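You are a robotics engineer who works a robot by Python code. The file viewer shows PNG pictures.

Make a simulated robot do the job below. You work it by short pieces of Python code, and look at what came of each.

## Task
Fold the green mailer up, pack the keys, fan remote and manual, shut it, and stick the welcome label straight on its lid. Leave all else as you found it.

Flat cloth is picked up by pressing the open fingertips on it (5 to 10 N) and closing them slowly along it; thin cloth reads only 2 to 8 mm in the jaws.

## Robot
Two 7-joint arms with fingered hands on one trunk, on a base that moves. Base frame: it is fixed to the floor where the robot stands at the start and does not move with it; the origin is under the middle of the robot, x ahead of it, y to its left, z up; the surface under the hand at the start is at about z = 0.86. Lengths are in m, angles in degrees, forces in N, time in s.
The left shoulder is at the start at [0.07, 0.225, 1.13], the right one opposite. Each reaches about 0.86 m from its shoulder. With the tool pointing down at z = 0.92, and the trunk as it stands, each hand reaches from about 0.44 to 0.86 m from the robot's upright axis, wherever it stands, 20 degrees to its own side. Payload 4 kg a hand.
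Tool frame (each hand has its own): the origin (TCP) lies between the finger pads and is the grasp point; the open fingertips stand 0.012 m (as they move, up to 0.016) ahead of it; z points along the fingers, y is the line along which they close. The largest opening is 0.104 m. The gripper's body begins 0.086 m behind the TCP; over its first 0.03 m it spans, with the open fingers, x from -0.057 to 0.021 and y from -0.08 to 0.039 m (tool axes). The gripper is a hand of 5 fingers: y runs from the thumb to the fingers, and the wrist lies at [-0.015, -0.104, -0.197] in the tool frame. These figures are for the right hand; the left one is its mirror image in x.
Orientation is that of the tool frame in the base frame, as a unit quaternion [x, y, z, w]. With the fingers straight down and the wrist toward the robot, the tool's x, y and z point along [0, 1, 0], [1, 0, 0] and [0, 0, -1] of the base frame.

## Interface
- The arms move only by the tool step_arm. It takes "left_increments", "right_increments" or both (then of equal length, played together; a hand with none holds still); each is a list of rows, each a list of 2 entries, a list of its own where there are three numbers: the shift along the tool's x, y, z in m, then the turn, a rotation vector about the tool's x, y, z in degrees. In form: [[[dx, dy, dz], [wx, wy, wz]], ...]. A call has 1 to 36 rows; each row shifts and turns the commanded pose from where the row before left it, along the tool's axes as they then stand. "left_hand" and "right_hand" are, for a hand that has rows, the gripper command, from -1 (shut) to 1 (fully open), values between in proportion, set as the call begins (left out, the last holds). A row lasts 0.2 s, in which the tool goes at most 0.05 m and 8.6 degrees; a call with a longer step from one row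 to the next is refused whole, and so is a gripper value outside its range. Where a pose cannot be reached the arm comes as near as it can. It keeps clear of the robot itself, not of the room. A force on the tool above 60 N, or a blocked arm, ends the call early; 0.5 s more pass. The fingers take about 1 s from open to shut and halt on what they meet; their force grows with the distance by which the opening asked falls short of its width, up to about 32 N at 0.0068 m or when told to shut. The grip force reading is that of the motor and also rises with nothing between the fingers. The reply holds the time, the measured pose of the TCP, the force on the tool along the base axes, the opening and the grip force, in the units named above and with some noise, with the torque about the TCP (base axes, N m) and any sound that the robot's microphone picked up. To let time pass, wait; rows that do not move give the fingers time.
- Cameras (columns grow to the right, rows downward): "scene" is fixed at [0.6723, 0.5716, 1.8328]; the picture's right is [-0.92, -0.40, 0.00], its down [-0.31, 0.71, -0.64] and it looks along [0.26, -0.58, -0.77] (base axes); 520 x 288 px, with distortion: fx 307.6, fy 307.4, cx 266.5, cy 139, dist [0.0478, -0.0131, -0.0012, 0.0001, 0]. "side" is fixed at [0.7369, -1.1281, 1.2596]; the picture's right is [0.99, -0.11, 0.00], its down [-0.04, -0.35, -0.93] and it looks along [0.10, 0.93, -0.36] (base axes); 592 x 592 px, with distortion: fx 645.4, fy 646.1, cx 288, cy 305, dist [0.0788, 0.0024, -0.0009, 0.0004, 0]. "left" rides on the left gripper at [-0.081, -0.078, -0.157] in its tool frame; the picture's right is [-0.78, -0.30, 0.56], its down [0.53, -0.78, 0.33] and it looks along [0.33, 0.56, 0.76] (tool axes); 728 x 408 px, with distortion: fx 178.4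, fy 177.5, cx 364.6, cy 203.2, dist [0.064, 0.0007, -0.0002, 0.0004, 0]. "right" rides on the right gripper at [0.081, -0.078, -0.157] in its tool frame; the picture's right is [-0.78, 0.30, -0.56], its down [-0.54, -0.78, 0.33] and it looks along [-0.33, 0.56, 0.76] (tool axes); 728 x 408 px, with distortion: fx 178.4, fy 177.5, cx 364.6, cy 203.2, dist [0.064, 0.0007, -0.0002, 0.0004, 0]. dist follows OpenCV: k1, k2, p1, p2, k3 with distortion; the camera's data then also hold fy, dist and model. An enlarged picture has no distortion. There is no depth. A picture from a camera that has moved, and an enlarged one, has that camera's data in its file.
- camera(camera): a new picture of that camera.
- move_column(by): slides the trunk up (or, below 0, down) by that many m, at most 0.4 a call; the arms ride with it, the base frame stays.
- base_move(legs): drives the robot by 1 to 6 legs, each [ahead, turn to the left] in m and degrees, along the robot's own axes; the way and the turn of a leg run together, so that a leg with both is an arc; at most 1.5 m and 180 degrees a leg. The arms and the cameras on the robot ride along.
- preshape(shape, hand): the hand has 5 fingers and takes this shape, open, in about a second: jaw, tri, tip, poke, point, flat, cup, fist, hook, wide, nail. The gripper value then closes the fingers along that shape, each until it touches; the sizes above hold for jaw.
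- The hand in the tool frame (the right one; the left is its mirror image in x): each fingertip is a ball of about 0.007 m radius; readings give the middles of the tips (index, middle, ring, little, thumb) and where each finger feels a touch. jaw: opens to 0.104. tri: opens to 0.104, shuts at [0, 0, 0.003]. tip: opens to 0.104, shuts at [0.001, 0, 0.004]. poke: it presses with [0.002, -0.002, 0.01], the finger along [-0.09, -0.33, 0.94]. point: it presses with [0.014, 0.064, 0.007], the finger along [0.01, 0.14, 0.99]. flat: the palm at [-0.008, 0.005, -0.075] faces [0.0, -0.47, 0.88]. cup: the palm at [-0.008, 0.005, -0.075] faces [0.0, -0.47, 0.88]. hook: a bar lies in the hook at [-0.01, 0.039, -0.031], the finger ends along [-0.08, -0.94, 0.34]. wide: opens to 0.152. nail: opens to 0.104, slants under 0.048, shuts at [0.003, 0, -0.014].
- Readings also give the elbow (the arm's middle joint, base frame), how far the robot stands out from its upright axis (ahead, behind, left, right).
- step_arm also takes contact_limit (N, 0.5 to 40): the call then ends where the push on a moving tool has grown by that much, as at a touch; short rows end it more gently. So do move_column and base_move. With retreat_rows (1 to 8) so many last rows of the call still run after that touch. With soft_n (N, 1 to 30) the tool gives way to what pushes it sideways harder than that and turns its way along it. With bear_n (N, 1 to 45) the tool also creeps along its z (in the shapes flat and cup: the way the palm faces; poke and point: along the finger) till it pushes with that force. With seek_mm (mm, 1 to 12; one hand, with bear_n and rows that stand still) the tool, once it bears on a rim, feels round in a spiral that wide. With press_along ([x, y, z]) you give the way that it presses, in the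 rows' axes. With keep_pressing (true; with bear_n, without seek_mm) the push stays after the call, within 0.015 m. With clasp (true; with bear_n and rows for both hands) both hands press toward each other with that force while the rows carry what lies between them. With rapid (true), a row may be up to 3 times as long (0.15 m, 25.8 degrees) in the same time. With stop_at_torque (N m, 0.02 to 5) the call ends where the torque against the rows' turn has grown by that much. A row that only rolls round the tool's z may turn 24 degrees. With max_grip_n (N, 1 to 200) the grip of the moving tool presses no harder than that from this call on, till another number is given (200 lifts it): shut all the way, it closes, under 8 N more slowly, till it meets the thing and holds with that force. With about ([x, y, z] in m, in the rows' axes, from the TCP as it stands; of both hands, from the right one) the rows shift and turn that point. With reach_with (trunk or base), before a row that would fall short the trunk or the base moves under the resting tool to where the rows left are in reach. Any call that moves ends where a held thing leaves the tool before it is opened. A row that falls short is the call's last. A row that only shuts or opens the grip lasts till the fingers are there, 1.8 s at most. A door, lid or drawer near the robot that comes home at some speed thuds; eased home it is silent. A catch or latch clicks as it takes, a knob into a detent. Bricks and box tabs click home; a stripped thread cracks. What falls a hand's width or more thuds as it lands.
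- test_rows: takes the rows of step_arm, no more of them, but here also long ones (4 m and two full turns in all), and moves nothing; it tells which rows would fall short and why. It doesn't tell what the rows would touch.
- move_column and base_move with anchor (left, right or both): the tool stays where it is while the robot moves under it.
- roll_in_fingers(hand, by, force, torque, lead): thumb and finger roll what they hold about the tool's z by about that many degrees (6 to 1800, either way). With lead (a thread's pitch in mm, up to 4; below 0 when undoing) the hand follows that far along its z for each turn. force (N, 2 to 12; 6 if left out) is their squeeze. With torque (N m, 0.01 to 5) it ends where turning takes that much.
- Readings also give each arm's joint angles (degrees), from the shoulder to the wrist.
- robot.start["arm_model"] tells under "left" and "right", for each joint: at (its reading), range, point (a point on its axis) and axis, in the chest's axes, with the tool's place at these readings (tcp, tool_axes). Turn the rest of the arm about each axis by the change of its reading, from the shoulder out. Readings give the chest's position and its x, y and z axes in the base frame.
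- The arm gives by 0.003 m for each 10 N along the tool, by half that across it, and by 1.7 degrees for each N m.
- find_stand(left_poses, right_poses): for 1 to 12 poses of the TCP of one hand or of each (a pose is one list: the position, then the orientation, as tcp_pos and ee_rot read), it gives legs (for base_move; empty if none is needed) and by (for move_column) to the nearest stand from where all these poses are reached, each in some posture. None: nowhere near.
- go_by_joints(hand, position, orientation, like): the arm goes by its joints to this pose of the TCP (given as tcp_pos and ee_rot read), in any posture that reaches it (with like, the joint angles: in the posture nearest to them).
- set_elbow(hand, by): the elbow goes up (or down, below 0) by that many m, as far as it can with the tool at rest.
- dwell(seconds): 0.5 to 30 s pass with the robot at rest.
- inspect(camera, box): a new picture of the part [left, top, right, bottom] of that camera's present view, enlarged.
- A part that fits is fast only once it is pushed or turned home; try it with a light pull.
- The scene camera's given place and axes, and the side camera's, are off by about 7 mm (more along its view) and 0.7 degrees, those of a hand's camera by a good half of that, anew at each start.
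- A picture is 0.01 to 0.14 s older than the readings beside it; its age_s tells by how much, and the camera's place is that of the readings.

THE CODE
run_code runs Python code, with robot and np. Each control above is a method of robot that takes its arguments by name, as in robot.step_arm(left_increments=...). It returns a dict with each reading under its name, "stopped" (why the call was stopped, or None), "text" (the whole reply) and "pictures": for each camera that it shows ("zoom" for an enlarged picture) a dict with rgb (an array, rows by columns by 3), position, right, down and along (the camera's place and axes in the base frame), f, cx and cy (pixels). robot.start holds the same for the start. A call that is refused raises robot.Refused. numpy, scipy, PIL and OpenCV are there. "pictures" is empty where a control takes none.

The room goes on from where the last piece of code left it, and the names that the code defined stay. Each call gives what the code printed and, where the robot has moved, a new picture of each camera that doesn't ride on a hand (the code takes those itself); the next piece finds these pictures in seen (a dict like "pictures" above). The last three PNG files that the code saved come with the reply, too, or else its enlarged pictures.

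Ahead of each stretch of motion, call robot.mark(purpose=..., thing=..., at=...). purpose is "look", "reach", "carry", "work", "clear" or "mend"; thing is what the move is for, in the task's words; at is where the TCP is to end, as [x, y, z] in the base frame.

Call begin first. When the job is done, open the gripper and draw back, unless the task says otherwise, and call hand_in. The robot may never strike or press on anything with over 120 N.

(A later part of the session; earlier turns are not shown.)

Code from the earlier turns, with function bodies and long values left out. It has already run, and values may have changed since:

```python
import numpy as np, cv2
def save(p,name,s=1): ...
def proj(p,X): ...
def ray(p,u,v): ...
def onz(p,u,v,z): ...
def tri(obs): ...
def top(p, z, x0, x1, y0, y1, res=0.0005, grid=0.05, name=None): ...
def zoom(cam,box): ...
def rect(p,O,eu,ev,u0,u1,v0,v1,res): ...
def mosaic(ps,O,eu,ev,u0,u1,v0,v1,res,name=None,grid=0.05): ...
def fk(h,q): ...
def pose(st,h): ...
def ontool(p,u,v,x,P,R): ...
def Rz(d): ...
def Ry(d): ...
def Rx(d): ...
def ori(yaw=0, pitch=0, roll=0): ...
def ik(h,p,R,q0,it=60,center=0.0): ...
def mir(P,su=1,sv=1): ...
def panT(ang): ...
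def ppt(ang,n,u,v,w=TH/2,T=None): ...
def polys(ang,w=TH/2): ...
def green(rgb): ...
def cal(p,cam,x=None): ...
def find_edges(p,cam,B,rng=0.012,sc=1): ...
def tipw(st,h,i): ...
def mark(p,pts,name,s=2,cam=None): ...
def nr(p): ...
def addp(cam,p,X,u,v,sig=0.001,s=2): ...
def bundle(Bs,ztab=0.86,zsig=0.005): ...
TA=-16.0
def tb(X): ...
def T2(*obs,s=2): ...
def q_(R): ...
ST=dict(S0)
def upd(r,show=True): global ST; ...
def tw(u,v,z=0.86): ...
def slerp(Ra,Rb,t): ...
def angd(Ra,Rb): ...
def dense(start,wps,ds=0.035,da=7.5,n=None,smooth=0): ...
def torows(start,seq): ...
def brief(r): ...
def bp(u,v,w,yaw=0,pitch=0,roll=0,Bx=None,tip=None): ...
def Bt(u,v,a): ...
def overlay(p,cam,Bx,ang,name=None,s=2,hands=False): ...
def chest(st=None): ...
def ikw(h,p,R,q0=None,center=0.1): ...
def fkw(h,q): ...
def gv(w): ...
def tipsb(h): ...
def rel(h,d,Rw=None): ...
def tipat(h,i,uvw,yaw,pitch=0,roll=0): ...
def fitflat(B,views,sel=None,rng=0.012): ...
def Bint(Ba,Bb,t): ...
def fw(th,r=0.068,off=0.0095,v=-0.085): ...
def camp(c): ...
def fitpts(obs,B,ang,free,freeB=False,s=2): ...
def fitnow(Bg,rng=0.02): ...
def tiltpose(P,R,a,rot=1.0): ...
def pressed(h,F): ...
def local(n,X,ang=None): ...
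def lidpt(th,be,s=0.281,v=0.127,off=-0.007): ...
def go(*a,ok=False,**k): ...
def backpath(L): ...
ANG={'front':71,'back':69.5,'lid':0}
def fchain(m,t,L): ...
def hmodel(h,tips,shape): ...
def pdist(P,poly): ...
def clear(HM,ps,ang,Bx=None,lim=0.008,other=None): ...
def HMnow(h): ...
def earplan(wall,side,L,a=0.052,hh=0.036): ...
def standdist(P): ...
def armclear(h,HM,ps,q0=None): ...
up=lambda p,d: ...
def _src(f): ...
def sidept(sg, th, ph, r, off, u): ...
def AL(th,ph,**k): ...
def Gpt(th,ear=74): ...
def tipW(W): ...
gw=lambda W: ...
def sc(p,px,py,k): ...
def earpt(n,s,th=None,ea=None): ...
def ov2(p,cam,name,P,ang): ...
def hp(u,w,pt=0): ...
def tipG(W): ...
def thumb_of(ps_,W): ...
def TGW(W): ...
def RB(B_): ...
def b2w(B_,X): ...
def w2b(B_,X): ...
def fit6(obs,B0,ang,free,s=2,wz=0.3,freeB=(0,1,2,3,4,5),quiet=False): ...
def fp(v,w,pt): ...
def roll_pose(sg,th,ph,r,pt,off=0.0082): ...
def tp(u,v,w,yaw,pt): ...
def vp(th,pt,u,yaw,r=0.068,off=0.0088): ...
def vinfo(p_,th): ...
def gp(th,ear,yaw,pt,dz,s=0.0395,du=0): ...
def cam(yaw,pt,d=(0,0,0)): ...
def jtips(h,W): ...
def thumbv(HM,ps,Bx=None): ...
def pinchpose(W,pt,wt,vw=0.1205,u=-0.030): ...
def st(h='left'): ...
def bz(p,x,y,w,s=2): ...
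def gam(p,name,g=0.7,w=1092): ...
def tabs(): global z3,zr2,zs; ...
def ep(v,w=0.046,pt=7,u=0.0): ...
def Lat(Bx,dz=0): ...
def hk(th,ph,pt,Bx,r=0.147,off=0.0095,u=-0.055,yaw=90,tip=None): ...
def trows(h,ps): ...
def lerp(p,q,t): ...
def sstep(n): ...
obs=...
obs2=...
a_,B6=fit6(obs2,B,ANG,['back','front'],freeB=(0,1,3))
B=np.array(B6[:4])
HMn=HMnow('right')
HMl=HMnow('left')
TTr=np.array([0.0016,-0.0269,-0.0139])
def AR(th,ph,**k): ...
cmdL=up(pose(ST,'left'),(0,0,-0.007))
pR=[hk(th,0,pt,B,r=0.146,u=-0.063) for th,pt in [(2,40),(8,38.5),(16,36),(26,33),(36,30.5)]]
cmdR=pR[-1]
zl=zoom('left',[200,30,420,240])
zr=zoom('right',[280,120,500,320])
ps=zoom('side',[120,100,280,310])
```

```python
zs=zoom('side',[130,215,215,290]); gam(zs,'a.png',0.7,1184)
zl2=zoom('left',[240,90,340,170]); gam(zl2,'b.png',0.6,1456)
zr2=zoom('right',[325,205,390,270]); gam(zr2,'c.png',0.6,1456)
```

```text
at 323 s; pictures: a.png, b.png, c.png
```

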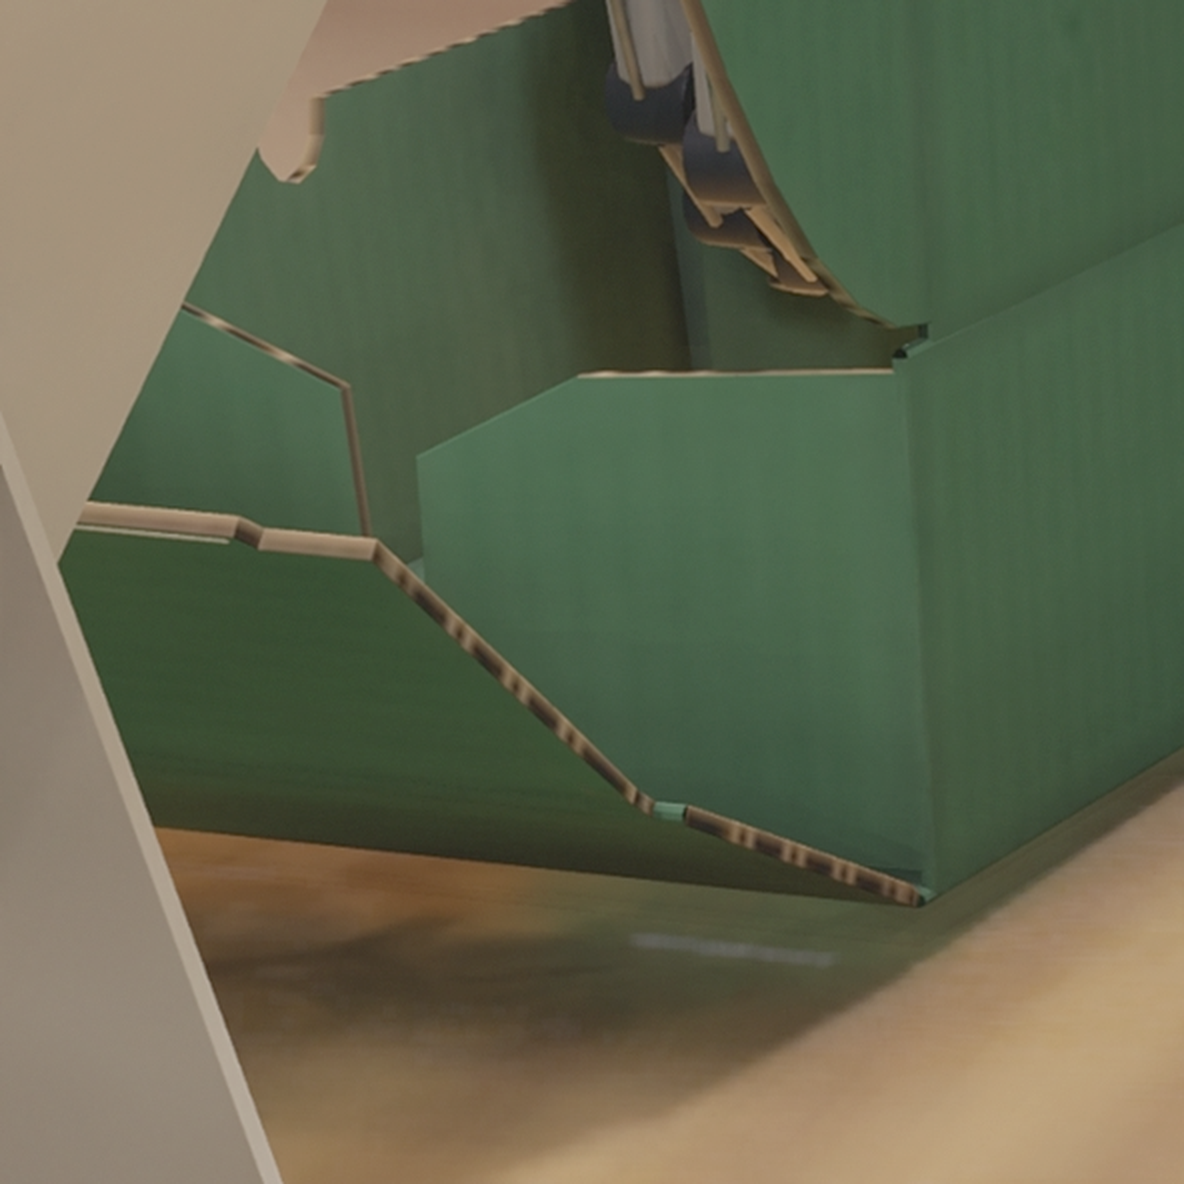

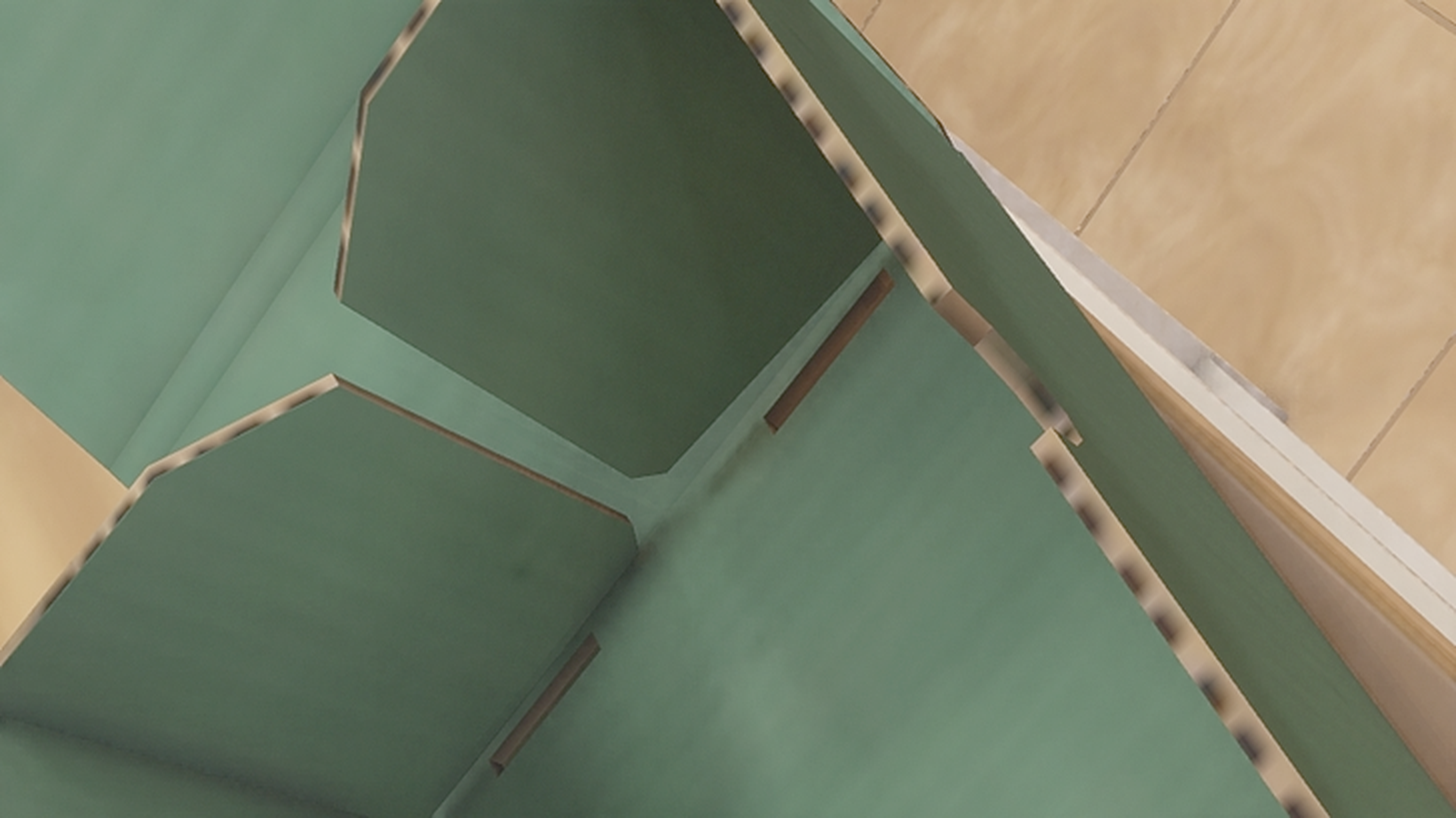

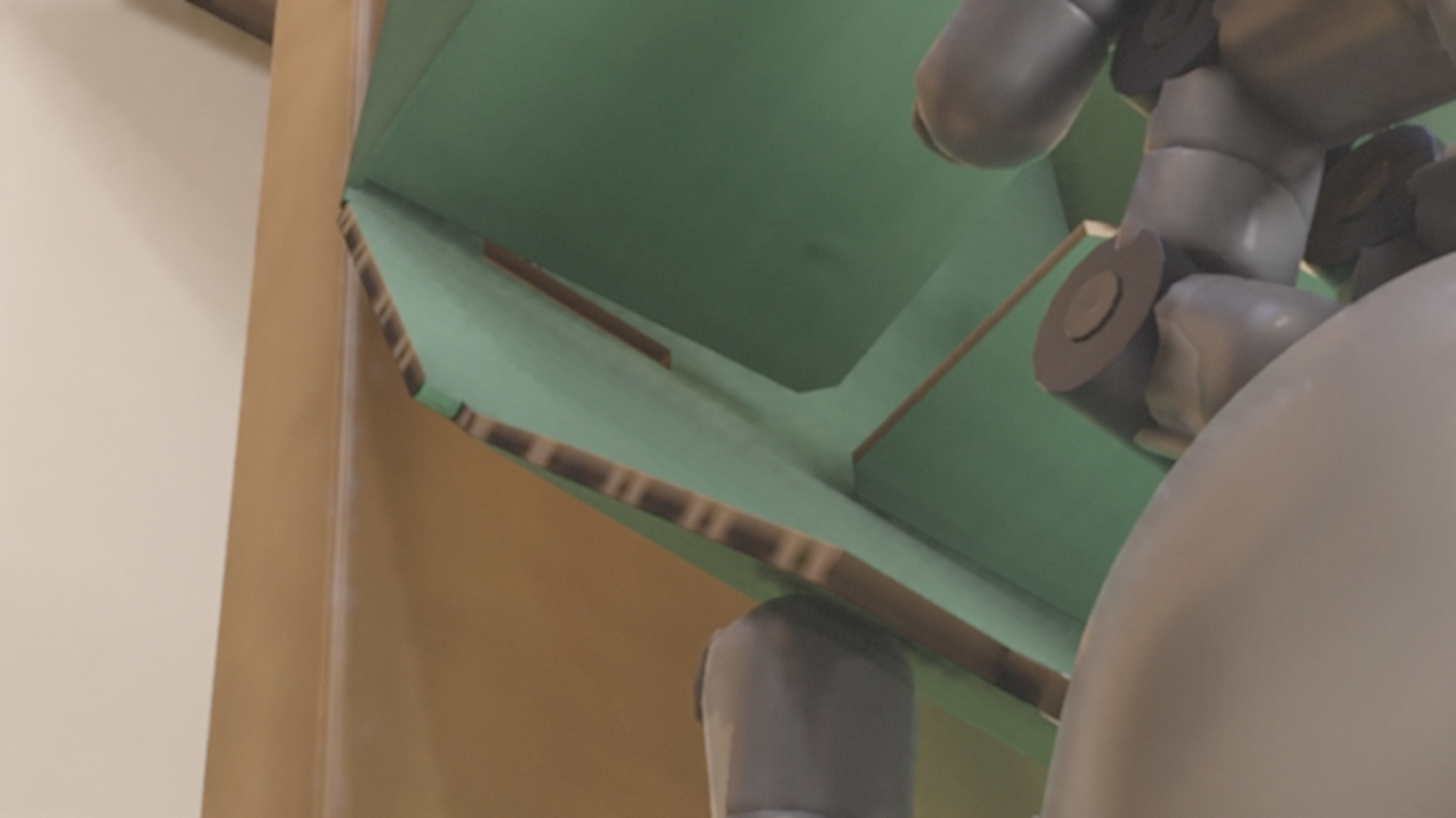

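```python
pR=[hk(th,ph,pt,B,r=r_,u=-0.061) for th,ph,pt,r_ in [(38,15,28,0.146),(50,14,24,0.145),(62,13,21,0.1445),(75,13,18,0.144),(88,14,17,0.144),(90,30,17,0.144),(90,48,17,0.144)]]
r=go(right=pR,ds=0.014,start={'right':cmdR},still=2); cmdR=pR[-1]
zl=zoom('left',[200,0,420,240]); zr=zoom('right',[280,120,500,320]); ps=zoom('side',[120,100,280,310])
overlay(zl,'left',B,AR(90,48),'a.png'); overlay(zr,'right',B,AR(90,48),'b.png'); overlay(ps,'side',B,AR(90,48),'c.png',s=1.5)
```

```text
t=327.3 stopped=None
   left_mean force: [0.86, 0.34, 12.37]
   left_touch: [[-0.0063, 0.0066, 0.0044], [0.01, 0.0042, 0.0044], [0.0274, 0.0003, 0.0007], -, [0.0007, -0.0053, 0.0012]]
   right_mean force: [-0.66, -1.65, 0.35]
   right_touch: [-, -, -, -, [0.0007, -0.0218, -0.0069]]
   right joints allow a turn about the tool's z of: [100.0, -170.0]
   left jaw box [-0.0442  0.1115  0.0421] F [ 0.7 -0.3 12.6] w 0.0097 g 17.1 q [ 63  42 -76  94  89 -74 -58]
   right nail box [-0.0572 -0.0466  0.1245] F [ 0.2 -1.6  0.8] w 0.0415 g 0.0 q [ 42  35 -52 113  77 -58 -25]
at 327 s; pictures: scene, side, a.png, b.png, c.png
```

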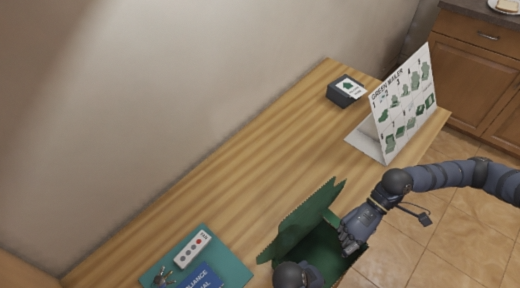

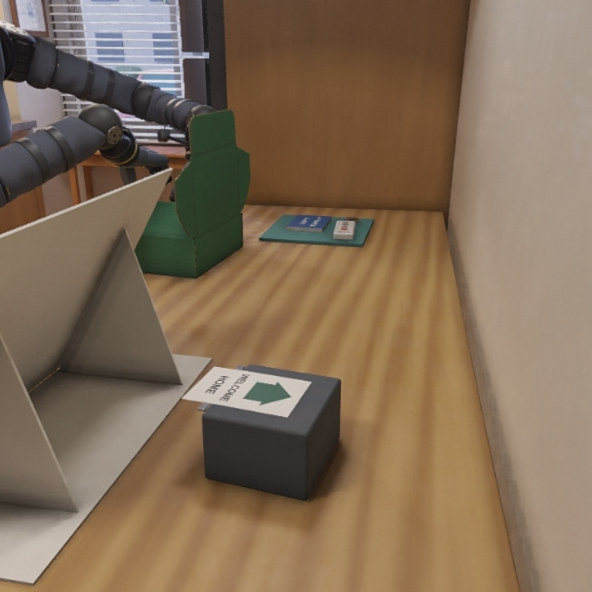

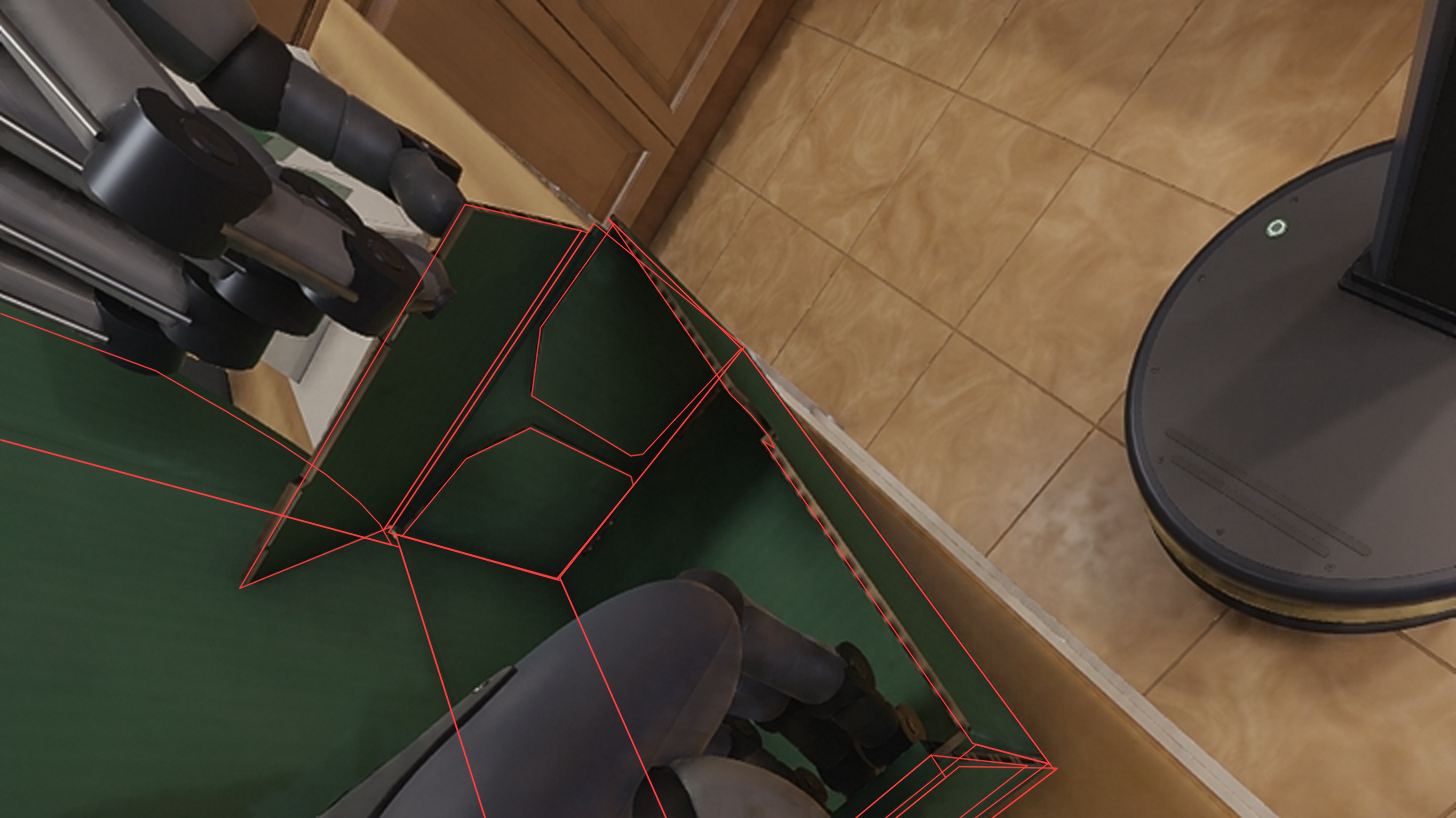

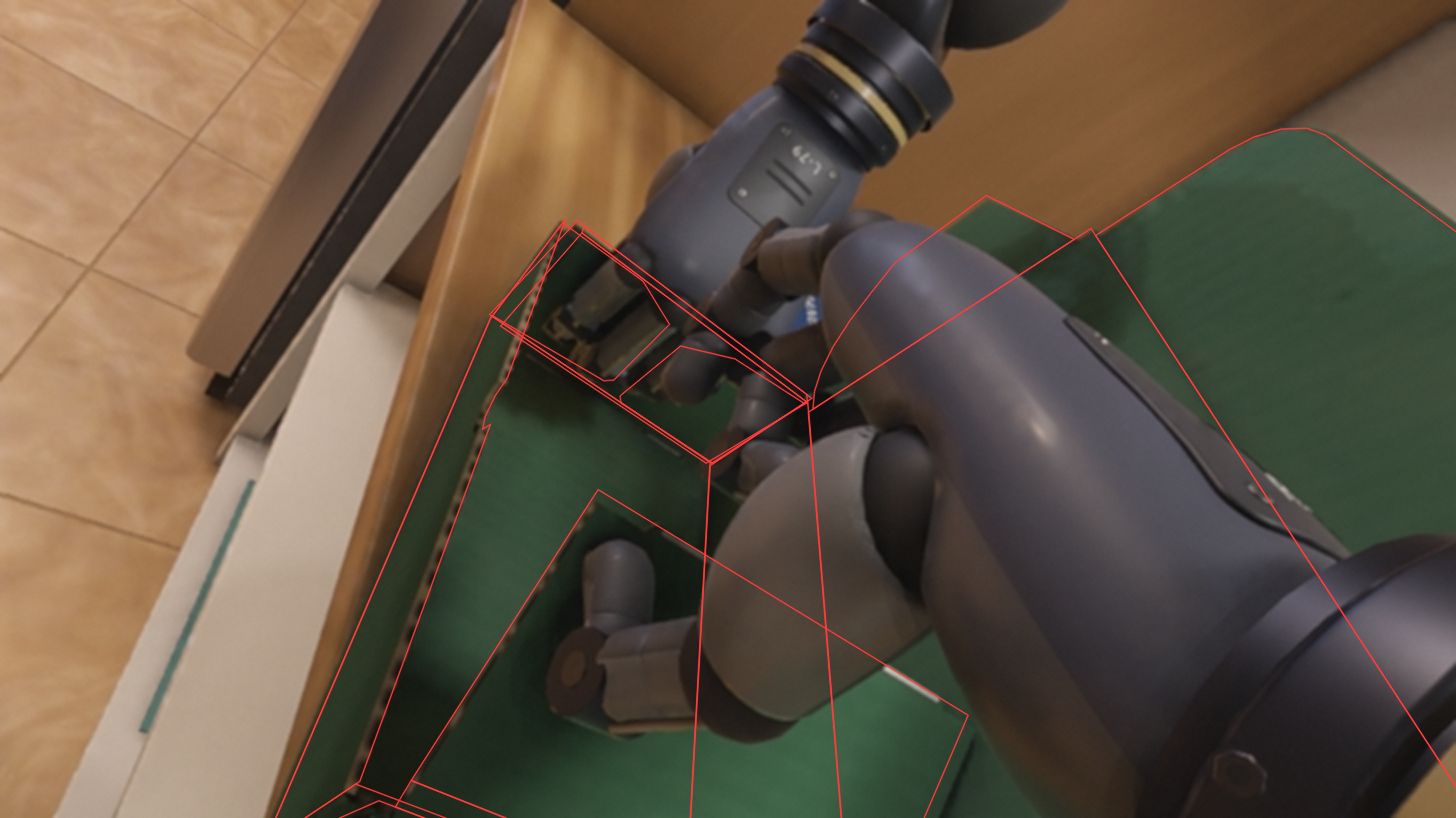

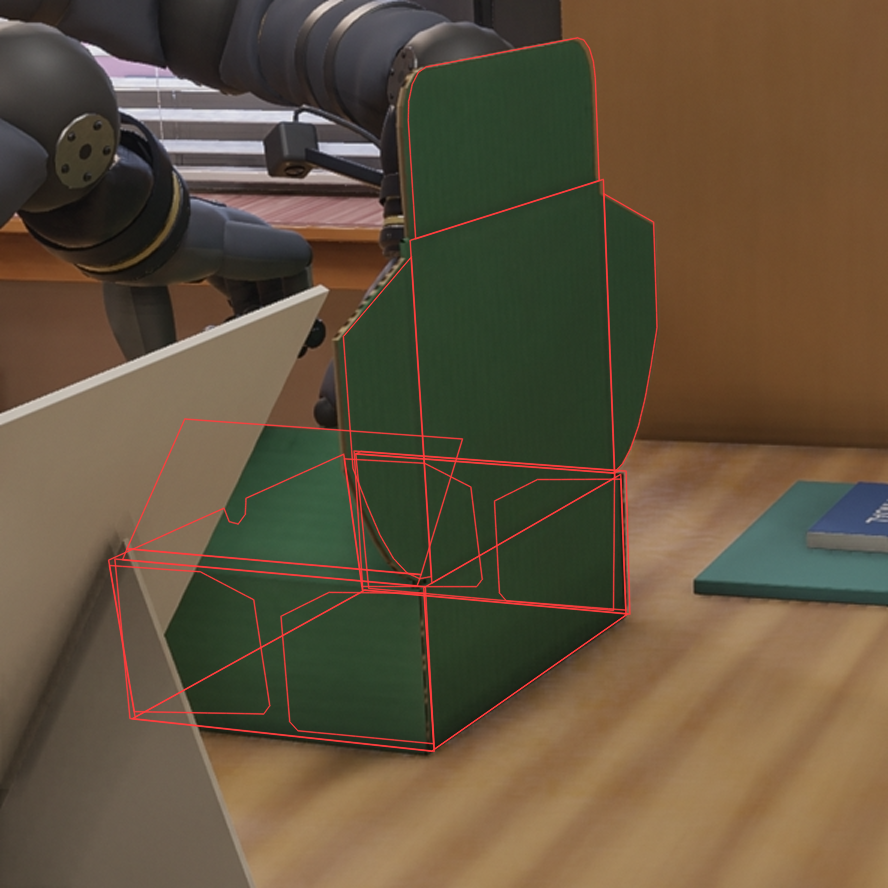

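```python
pR=[hk(th,ph,pt,B,r=r_,u=-0.061) for th,ph,pt,r_ in [(90,65,18,0.144),(90,82,20,0.144),(90,98,23,0.144)]]
r=go(right=pR,ds=0.014,start={'right':cmdR},still=1); cmdR=pR[-1]
zl=zoom('left',[200,0,420,240]); overlay(zl,'left',B,AR(90,100),'a.png')
pR=[hk(85,80,24,B,r=0.145,u=-0.06),hk(76,63,26,B,r=0.147,u=-0.06),bp(-0.055,-0.135,0.150,90,30,tip=TTr),bp(-0.045,-0.20,0.155,90,42,tip=TTr),bp(-0.035,-0.225,0.135,90,55)]
HMn=HMnow('right')
for p_ in dense(cmdR,pR,0.02,8): print(w2b(B,p_[0]+p_[1]@TTr),clear(HMn,p_,AR(52,55),lim=0.008),round(armclear('right',HMn,p_)[0],3))
```

```text
t=329.1 stopped=None
   left_touch: [[-0.007, 0.0057, 0.0043], [0.01, 0.0037, 0.0035], [0.0272, 0.0021, 0.0009], -, [0.0004, -0.0048, 0.0004]]
   right_touch: [-, -, -, -, [0.0014, -0.055, -0.0127]]
   right joints allow a turn about the tool's z of: [110.0, -170.0]
   left jaw box [-0.0442  0.1116  0.0421] F [ 0.4  1.1 11.8] w 0.0097 g 17.5 q [ 63  42 -76  94  89 -74 -58]
   right nail box [-0.0574 -0.0217  0.0774] F [ 0.9 -0.9  3.6] w 0.0421 g 0.1 q [ 36  32 -53 107  78 -49 -34]
[-0.0605 -0.0564  0.0913]  0.234
[-0.06   -0.062   0.1046]  0.235
[-0.06   -0.0763  0.1169]  0.235
[-0.06   -0.0905  0.1291]  0.234
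[-0.0583 -0.1054  0.1361] thumb2-inR:3 thumb3-inR:6 0.231
[-0.0567 -0.1202  0.143 ] thumb2-inR:-5 thumb3-inR:-5 0.226
[-0.055 -0.135  0.15 ] thumb3-inR:3 thumb2-inR:7 0.22
[-0.0525 -0.1514  0.1512]  0.205
[-0.05   -0.1677  0.1525]  0.189
[-0.0475 -0.1839  0.1537]  0.175
[-0.045 -0.2    0.155]  0.162
[-0.0429 -0.2131  0.1464]  0.146
[-0.0408 -0.2261  0.1379]  0.132
[-0.0387 -0.239   0.1294]  0.119
[-0.0366 -0.2518  0.1209]  0.107
at 329 s; pictures: scene, side, a.png
```

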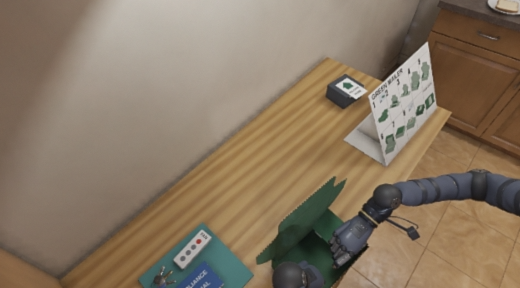

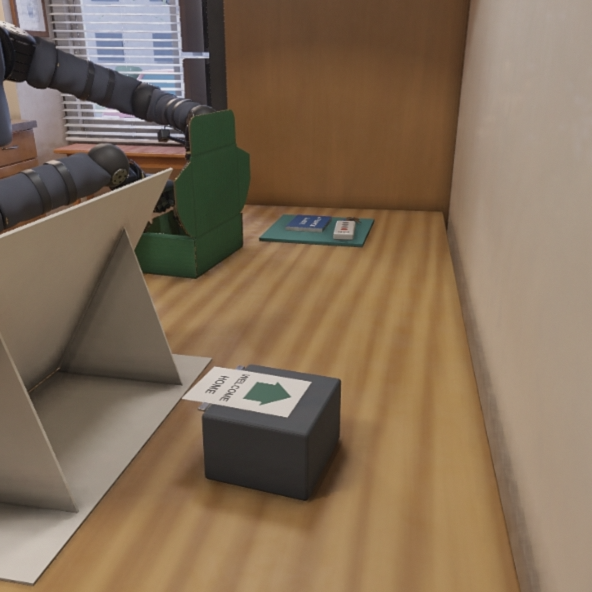

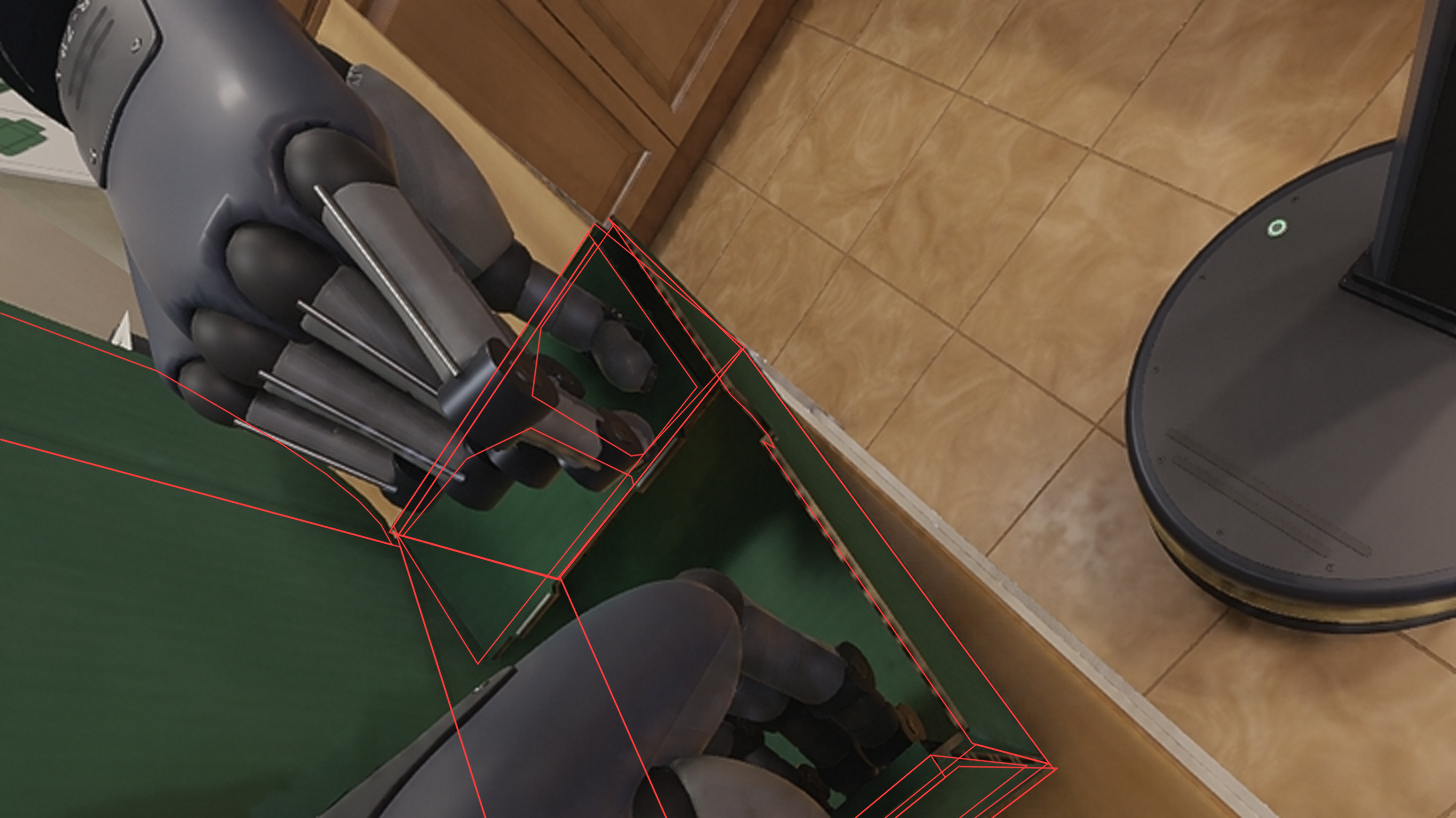

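```python
pR=[hk(86,82,24,B,r=0.145,u=-0.06),hk(78,65,26,B,r=0.147,u=-0.06),bp(-0.058,-0.108,0.148,90,28,tip=TTr),bp(-0.055,-0.14,0.162,90,33,tip=TTr),bp(-0.045,-0.20,0.156,90,44,tip=TTr),bp(-0.033,-0.218,0.128,90,55)]
robot.mark(purpose='reach',thing='mailer right side wall',at=pR[-1][0].tolist())
r=go(right=pR,ds=0.022,start={'right':cmdR},ok=True); cmdR=pR[-1]
upd(robot.preshape(shape='jaw',hand='right'),False)
zl=zoom('left',[200,0,420,240]); zr=zoom('right',[280,120,500,320]); ps=zoom('side',[120,170,260,310])
overlay(zl,'left',B,AR(52,60),'a.png'); overlay(zr,'right',B,AR(52,60),'b.png'); overlay(ps,'side',B,AR(52,60),'c.png',s=2)
```

```text
t=332.5 stopped=None
   left_touch: [[-0.0073, 0.006, 0.0041], [0.0094, 0.0042, 0.0047], [0.0267, 0.0007, 0.0006], -, [0.0001, -0.005, 0.001]]
   right joints allow a turn about the tool's z of: [70.0, -120.0]
   left jaw box [-0.0442  0.1116  0.0419] F [-0.6  0.2 12.4] w 0.0096 g 16.5 q [ 63  42 -76  94  89 -74 -58]
   right nail box [-0.0336 -0.2193  0.1285] F [-0.2 -0.1 -0.2] w 0.0417 g 0.0 q [  6  44 -13  96 137 -67 -90]
at 334 s; pictures: scene, side, a.png, b.png, c.png
```

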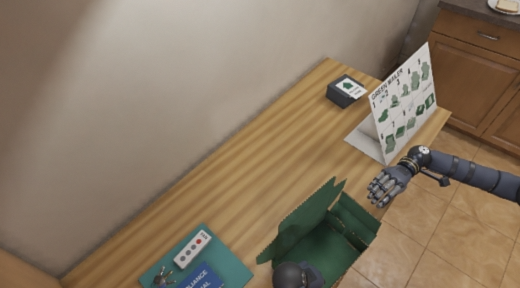

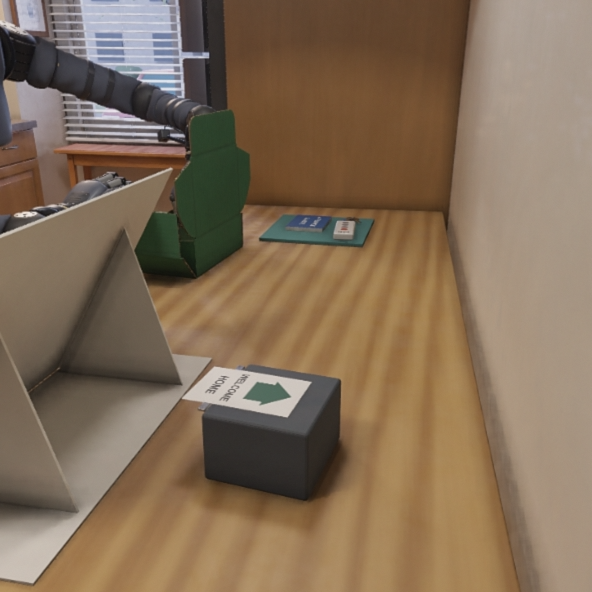

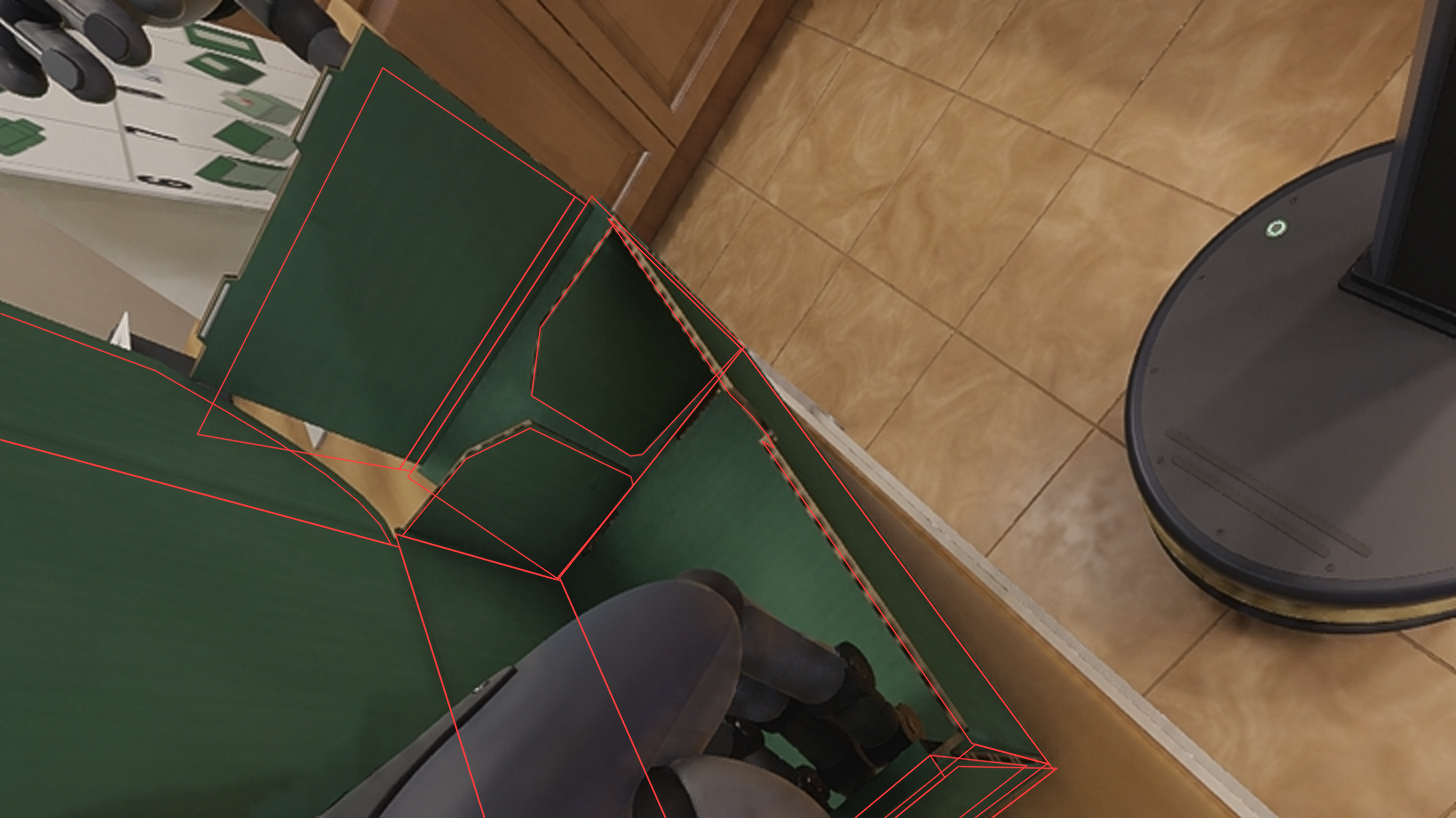

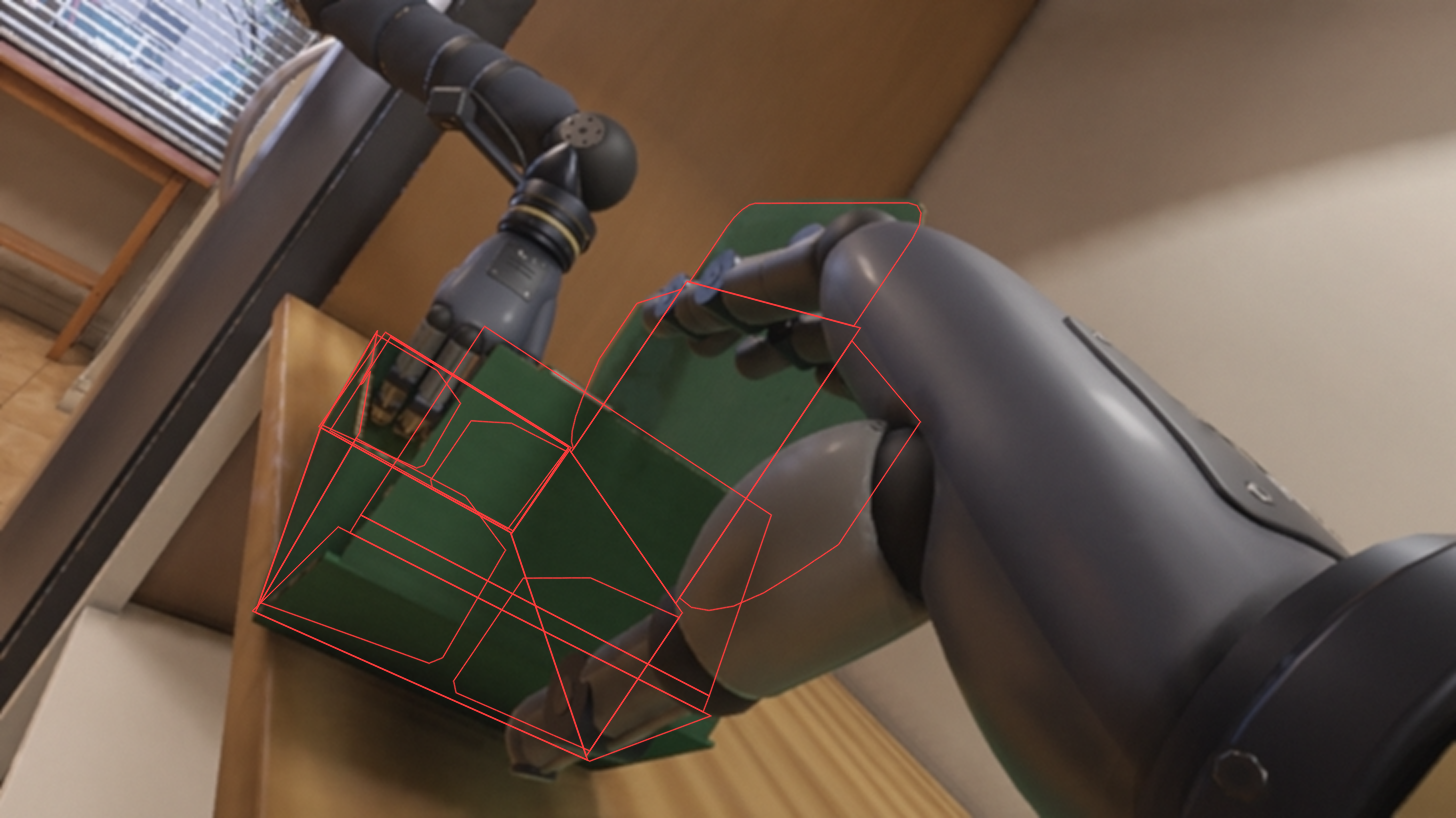

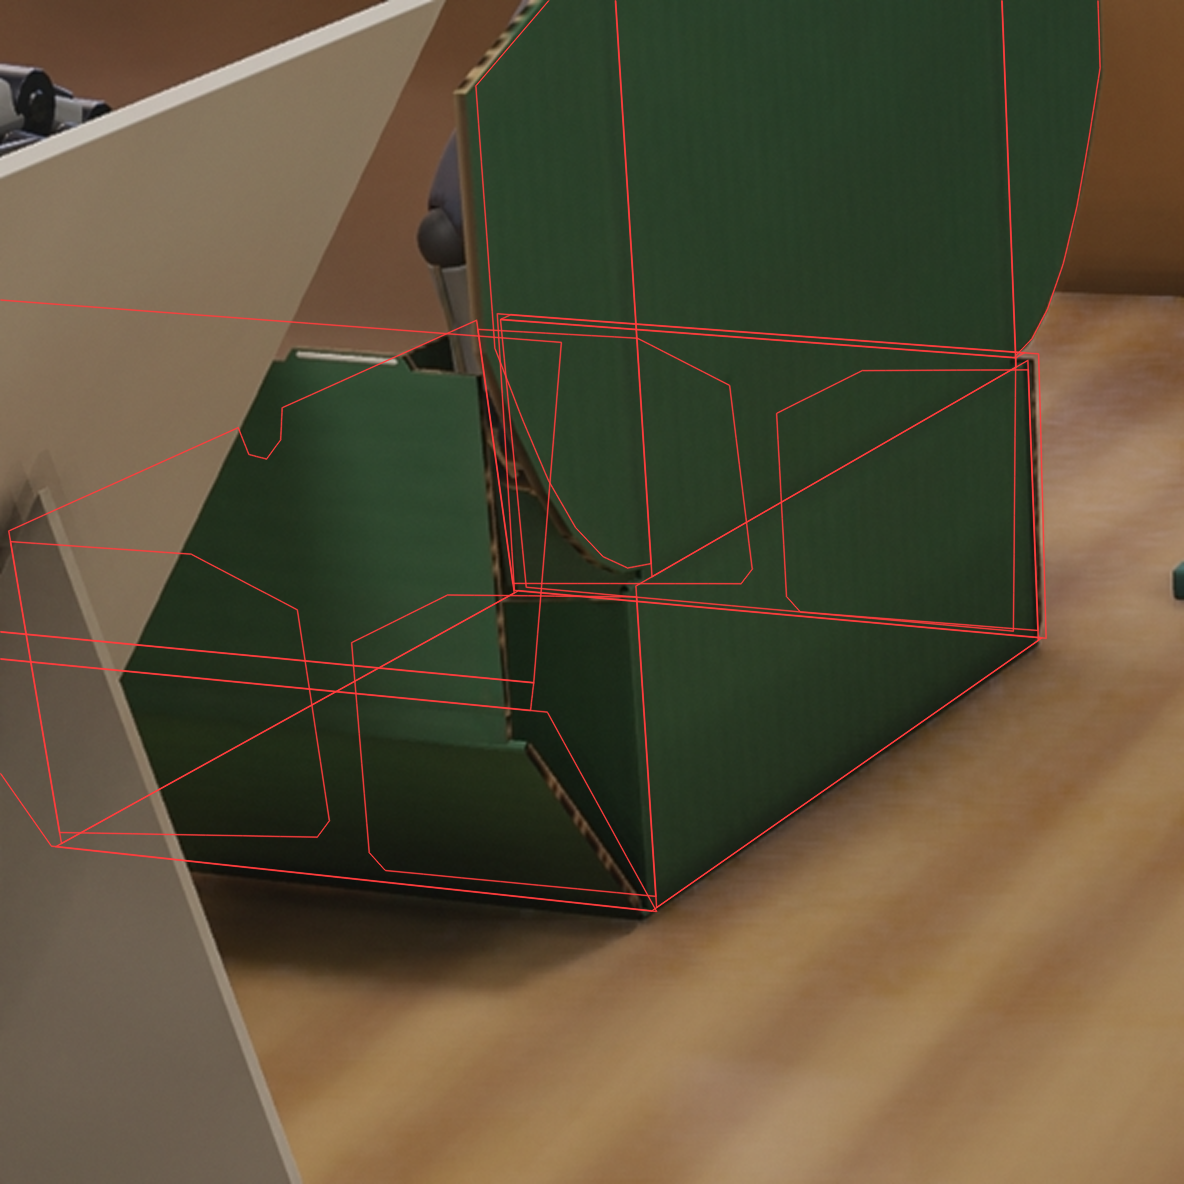

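```python
obs=[('left',zl,(362,27),'inR',-0.0712,-0.275,0.003),('left',zl,(193,378),'inR',0.0712,-0.275,0.003),
('right',zr,(497,346),'inR',-0.0712,-0.275,0.0),('right',zr,(330,551),'outR',-0.078,-0.1955,0.0),('right',zr,(714,744),'outR',0.078,-0.1955,0.0),('right',zr,(252,612),'floor',-0.078,-0.119,0.0),
('side',ps,(479,377),'inR',0.0712,-0.275,0.0),('side',ps,(527,746),'outR',0.078,-0.1955,0.0),('side',ps,(645,915),'floor',0.078,-0.118,0.0),('side',ps,(1040,643),'floor',0.078,0.12,0.0),('side',ps,(458,93),'duR',0.2725,-0.1743,0.0015),
('left',zl,(613,218),'front',-0.152,-0.1165,0.0015),('left',zl,(1050,768),'floor',-0.078,0.1205,0.0015)]
a_,B6=fit6(obs,B,AR(45,46),['outR','spR','back','front'],freeB=(0,1,3))
B=np.array(B6[:4]); ANG.update(a_)
TTjr=np.array([0,-0.032,0.0036]); TFr=np.array([-0.0025,0.0312,0.0046]); HMj=hmodel('right',jtips('right',0.048),'jaw'); HMl=HMnow('left')
def vpR(th,pt,u=-0.03,r=0.070,off=0.009):
    a=np.radians(th); return bp(u,-(0.119+r*np.cos(a)+off*np.sin(a)),0.0015+r*np.sin(a)-off*np.cos(a),90,pt,tip=TTjr)
def vinfoR(p_,th):
    F=w2b(B,p_[0]+p_[1]@TFr); a=np.radians(th); H=np.array([0.119+0.0765*np.cos(a),0.0015+0.0765*np.sin(a)])
    d=np.array([H[0]+F[1],F[2]-H[1]]); el=np.degrees(np.arctan2(d[1],d[0])-np.arcsin(0.0085/np.linalg.norm(d)))
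    return F.round(4),round(180-el-th),round(float(np.linalg.norm(d)),3)
for dv,dw in [(-0.055,0.02),(-0.04,0.004),(-0.02,0.0)]:
    p_=up(vpR(45,58),(0,dv,dw)); print(dv,clear(HMj,p_,ANG,lim=0.012),round(armclear('right',HMj,p_)[0],3))
q0=None
for th,pt,r_ in [(45,58,0.07),(52,55,0.07),(62,48,0.0705),(76,37,0.069),(90,23,0.066)]:
    p_=vpR(th,pt,r=r_); vi=vinfoR(p_,th); q0,e,m,el=ikw('right',*p_,q0=q0)
    print(th,vi,np.round(q0),clear(HMj,p_,AR(th,vi[1]),lim=0.006,other=(HMl,pose(ST,'left'))),round(armclear('right',HMj,p_)[0],3))
```

```text
{'outR': 46.1, 'spR': 45.5, 'back': 91.4, 'front': 84.3} [  0.6713   0.2066   0.86   -24.4983   0.       0.    ] res mm [1.3 1.9 1.2 2.3 1.4 1.7 0.3 1.  2.1 1.7 1.3 2.2 1.  0. ]
-0.055  0.078
-0.04 middle3-inR:1 index3-inR:1 ring3-inR:4 middle2-inR:7 index2-inR:11 ring2-inR:11 0.073
-0.02 middle2-inR:-8 index2-inR:-8 ring2-inR:-8 index3-inR:-7 ring3-inR:-7 middle3-inR:-4 little3-inR:-3 middle1-inR:4 little2-inR:6 index1-inR:9 ring1-inR:10 0.077
45 (array([-0.0275, -0.1405,  0.0977]), 92, 0.053) [  9.  34. -19.  88. 133. -67. -96.] thumb3-outR:-0 middle3-inR:-0 index3-inR:0 thumb3-spR:2 ring3-inR:4 0.086
52 (array([-0.0275, -0.1321,  0.1023]), 87, 0.053) [ 10.  36. -21.  91. 130. -63. -93.] middle3-inR:-1 thumb3-outR:-0 index3-inR:-0 thumb3-spR:2 ring3-inR:3 0.097
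62 (array([-0.0275, -0.117 ,  0.1058]), 83, 0.053) [ 13.  39. -25.  96. 124. -57. -85.] middle3-inR:-1 thumb3-outR:-0 index3-inR:-0 thumb3-spR:2 ring3-inR:4 0.119
76 (array([-0.0275, -0.0933,  0.1035]), 81, 0.052) [ 22.  42. -35. 102. 111. -51. -69.] middle3-inR:-1 thumb3-outR:-0 index3-inR:-0 thumb3-spR:3 ring3-inR:4 0.155
90 (array([-0.0275, -0.0694,  0.0913]), 85, 0.051) [ 34.  43. -47. 105.  93. -51. -48.] thumb3-outR:-0 middle3-inR:-0 index3-inR:0 thumb3-feR:2 ring3-inR:4 thumb3-spR:4 0.197
at 334 s; pictures: none, as the robot has not moved
```

```python
pR=[up(vpR(46,57),(0,-0.058,0.02)),up(vpR(46,57),(0,-0.042,0.003))]
r=go(right=pR,ds=0.015,start={'right':cmdR},right_hand=gv(0.048),max_grip_n=12,quiet=True); cmdR=pR[-1]; print(ST['right_gripper_width'])
pR=[up(vpR(46,57),(0,-0.015,0)),vpR(48,56),vpR(54,53.5),vpR(62,48,r=0.0705),vpR(69,42.5),vpR(76,37,r=0.069)]
robot.mark(purpose='work',thing='mailer right side wall',at=pR[-1][0].tolist())
r=go(right=pR,ds=0.008,da=3,start={'right':cmdR},still=2); cmdR=pR[-1]; st('right')
zl=zoom('left',[200,0,420,240]); zr=zoom('right',[280,120,500,320]); ps=zoom('side',[120,170,260,310])
overlay(zl,'left',B,AR(76,81),'a.png'); overlay(zr,'right',B,AR(76,81),'b.png'); overlay(ps,'side',B,AR(76,81),'c.png',s=1.5)
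```

```text
0.0472
t=338.7 stopped=None
   left_mean force: [0.81, 0.8, 11.46]
   left_touch: [[-0.0062, 0.0064, 0.0039], [0.0087, 0.0038, 0.0037], [0.0265, 0.002, 0.0004], -, [0.0004, -0.0046, 0.0011]]
   right_mean force: [0.03, -0.52, 0.08]
   right_touch: [-, [-0.0071, 0.03, 0.0117], -, -, -]
   right joints allow a turn about the tool's z of: [30.0, -150.0]
   left jaw box [-0.0451  0.1137  0.0417] F [ 0.8  0.6 10.5] w 0.0104 g 16.7 q [ 63  42 -76  94  89 -74 -58]
   right jaw box [-0.0287 -0.1223  0.0897] F [ 0.1 -1.1  0. ] w 0.0478 g 0.0 q [ 21  42 -34 102 111 -52 -69]
   W 0.0478 g 0.0 fing [-0.0269 -0.0951  0.1052] thumb [-0.0289 -0.1461  0.0679] tips y [ 0.0314  0.0306  0.0315  0.0327 -0.0322]
at 339 s; pictures: scene, side, a.png, b.png, c.png
```

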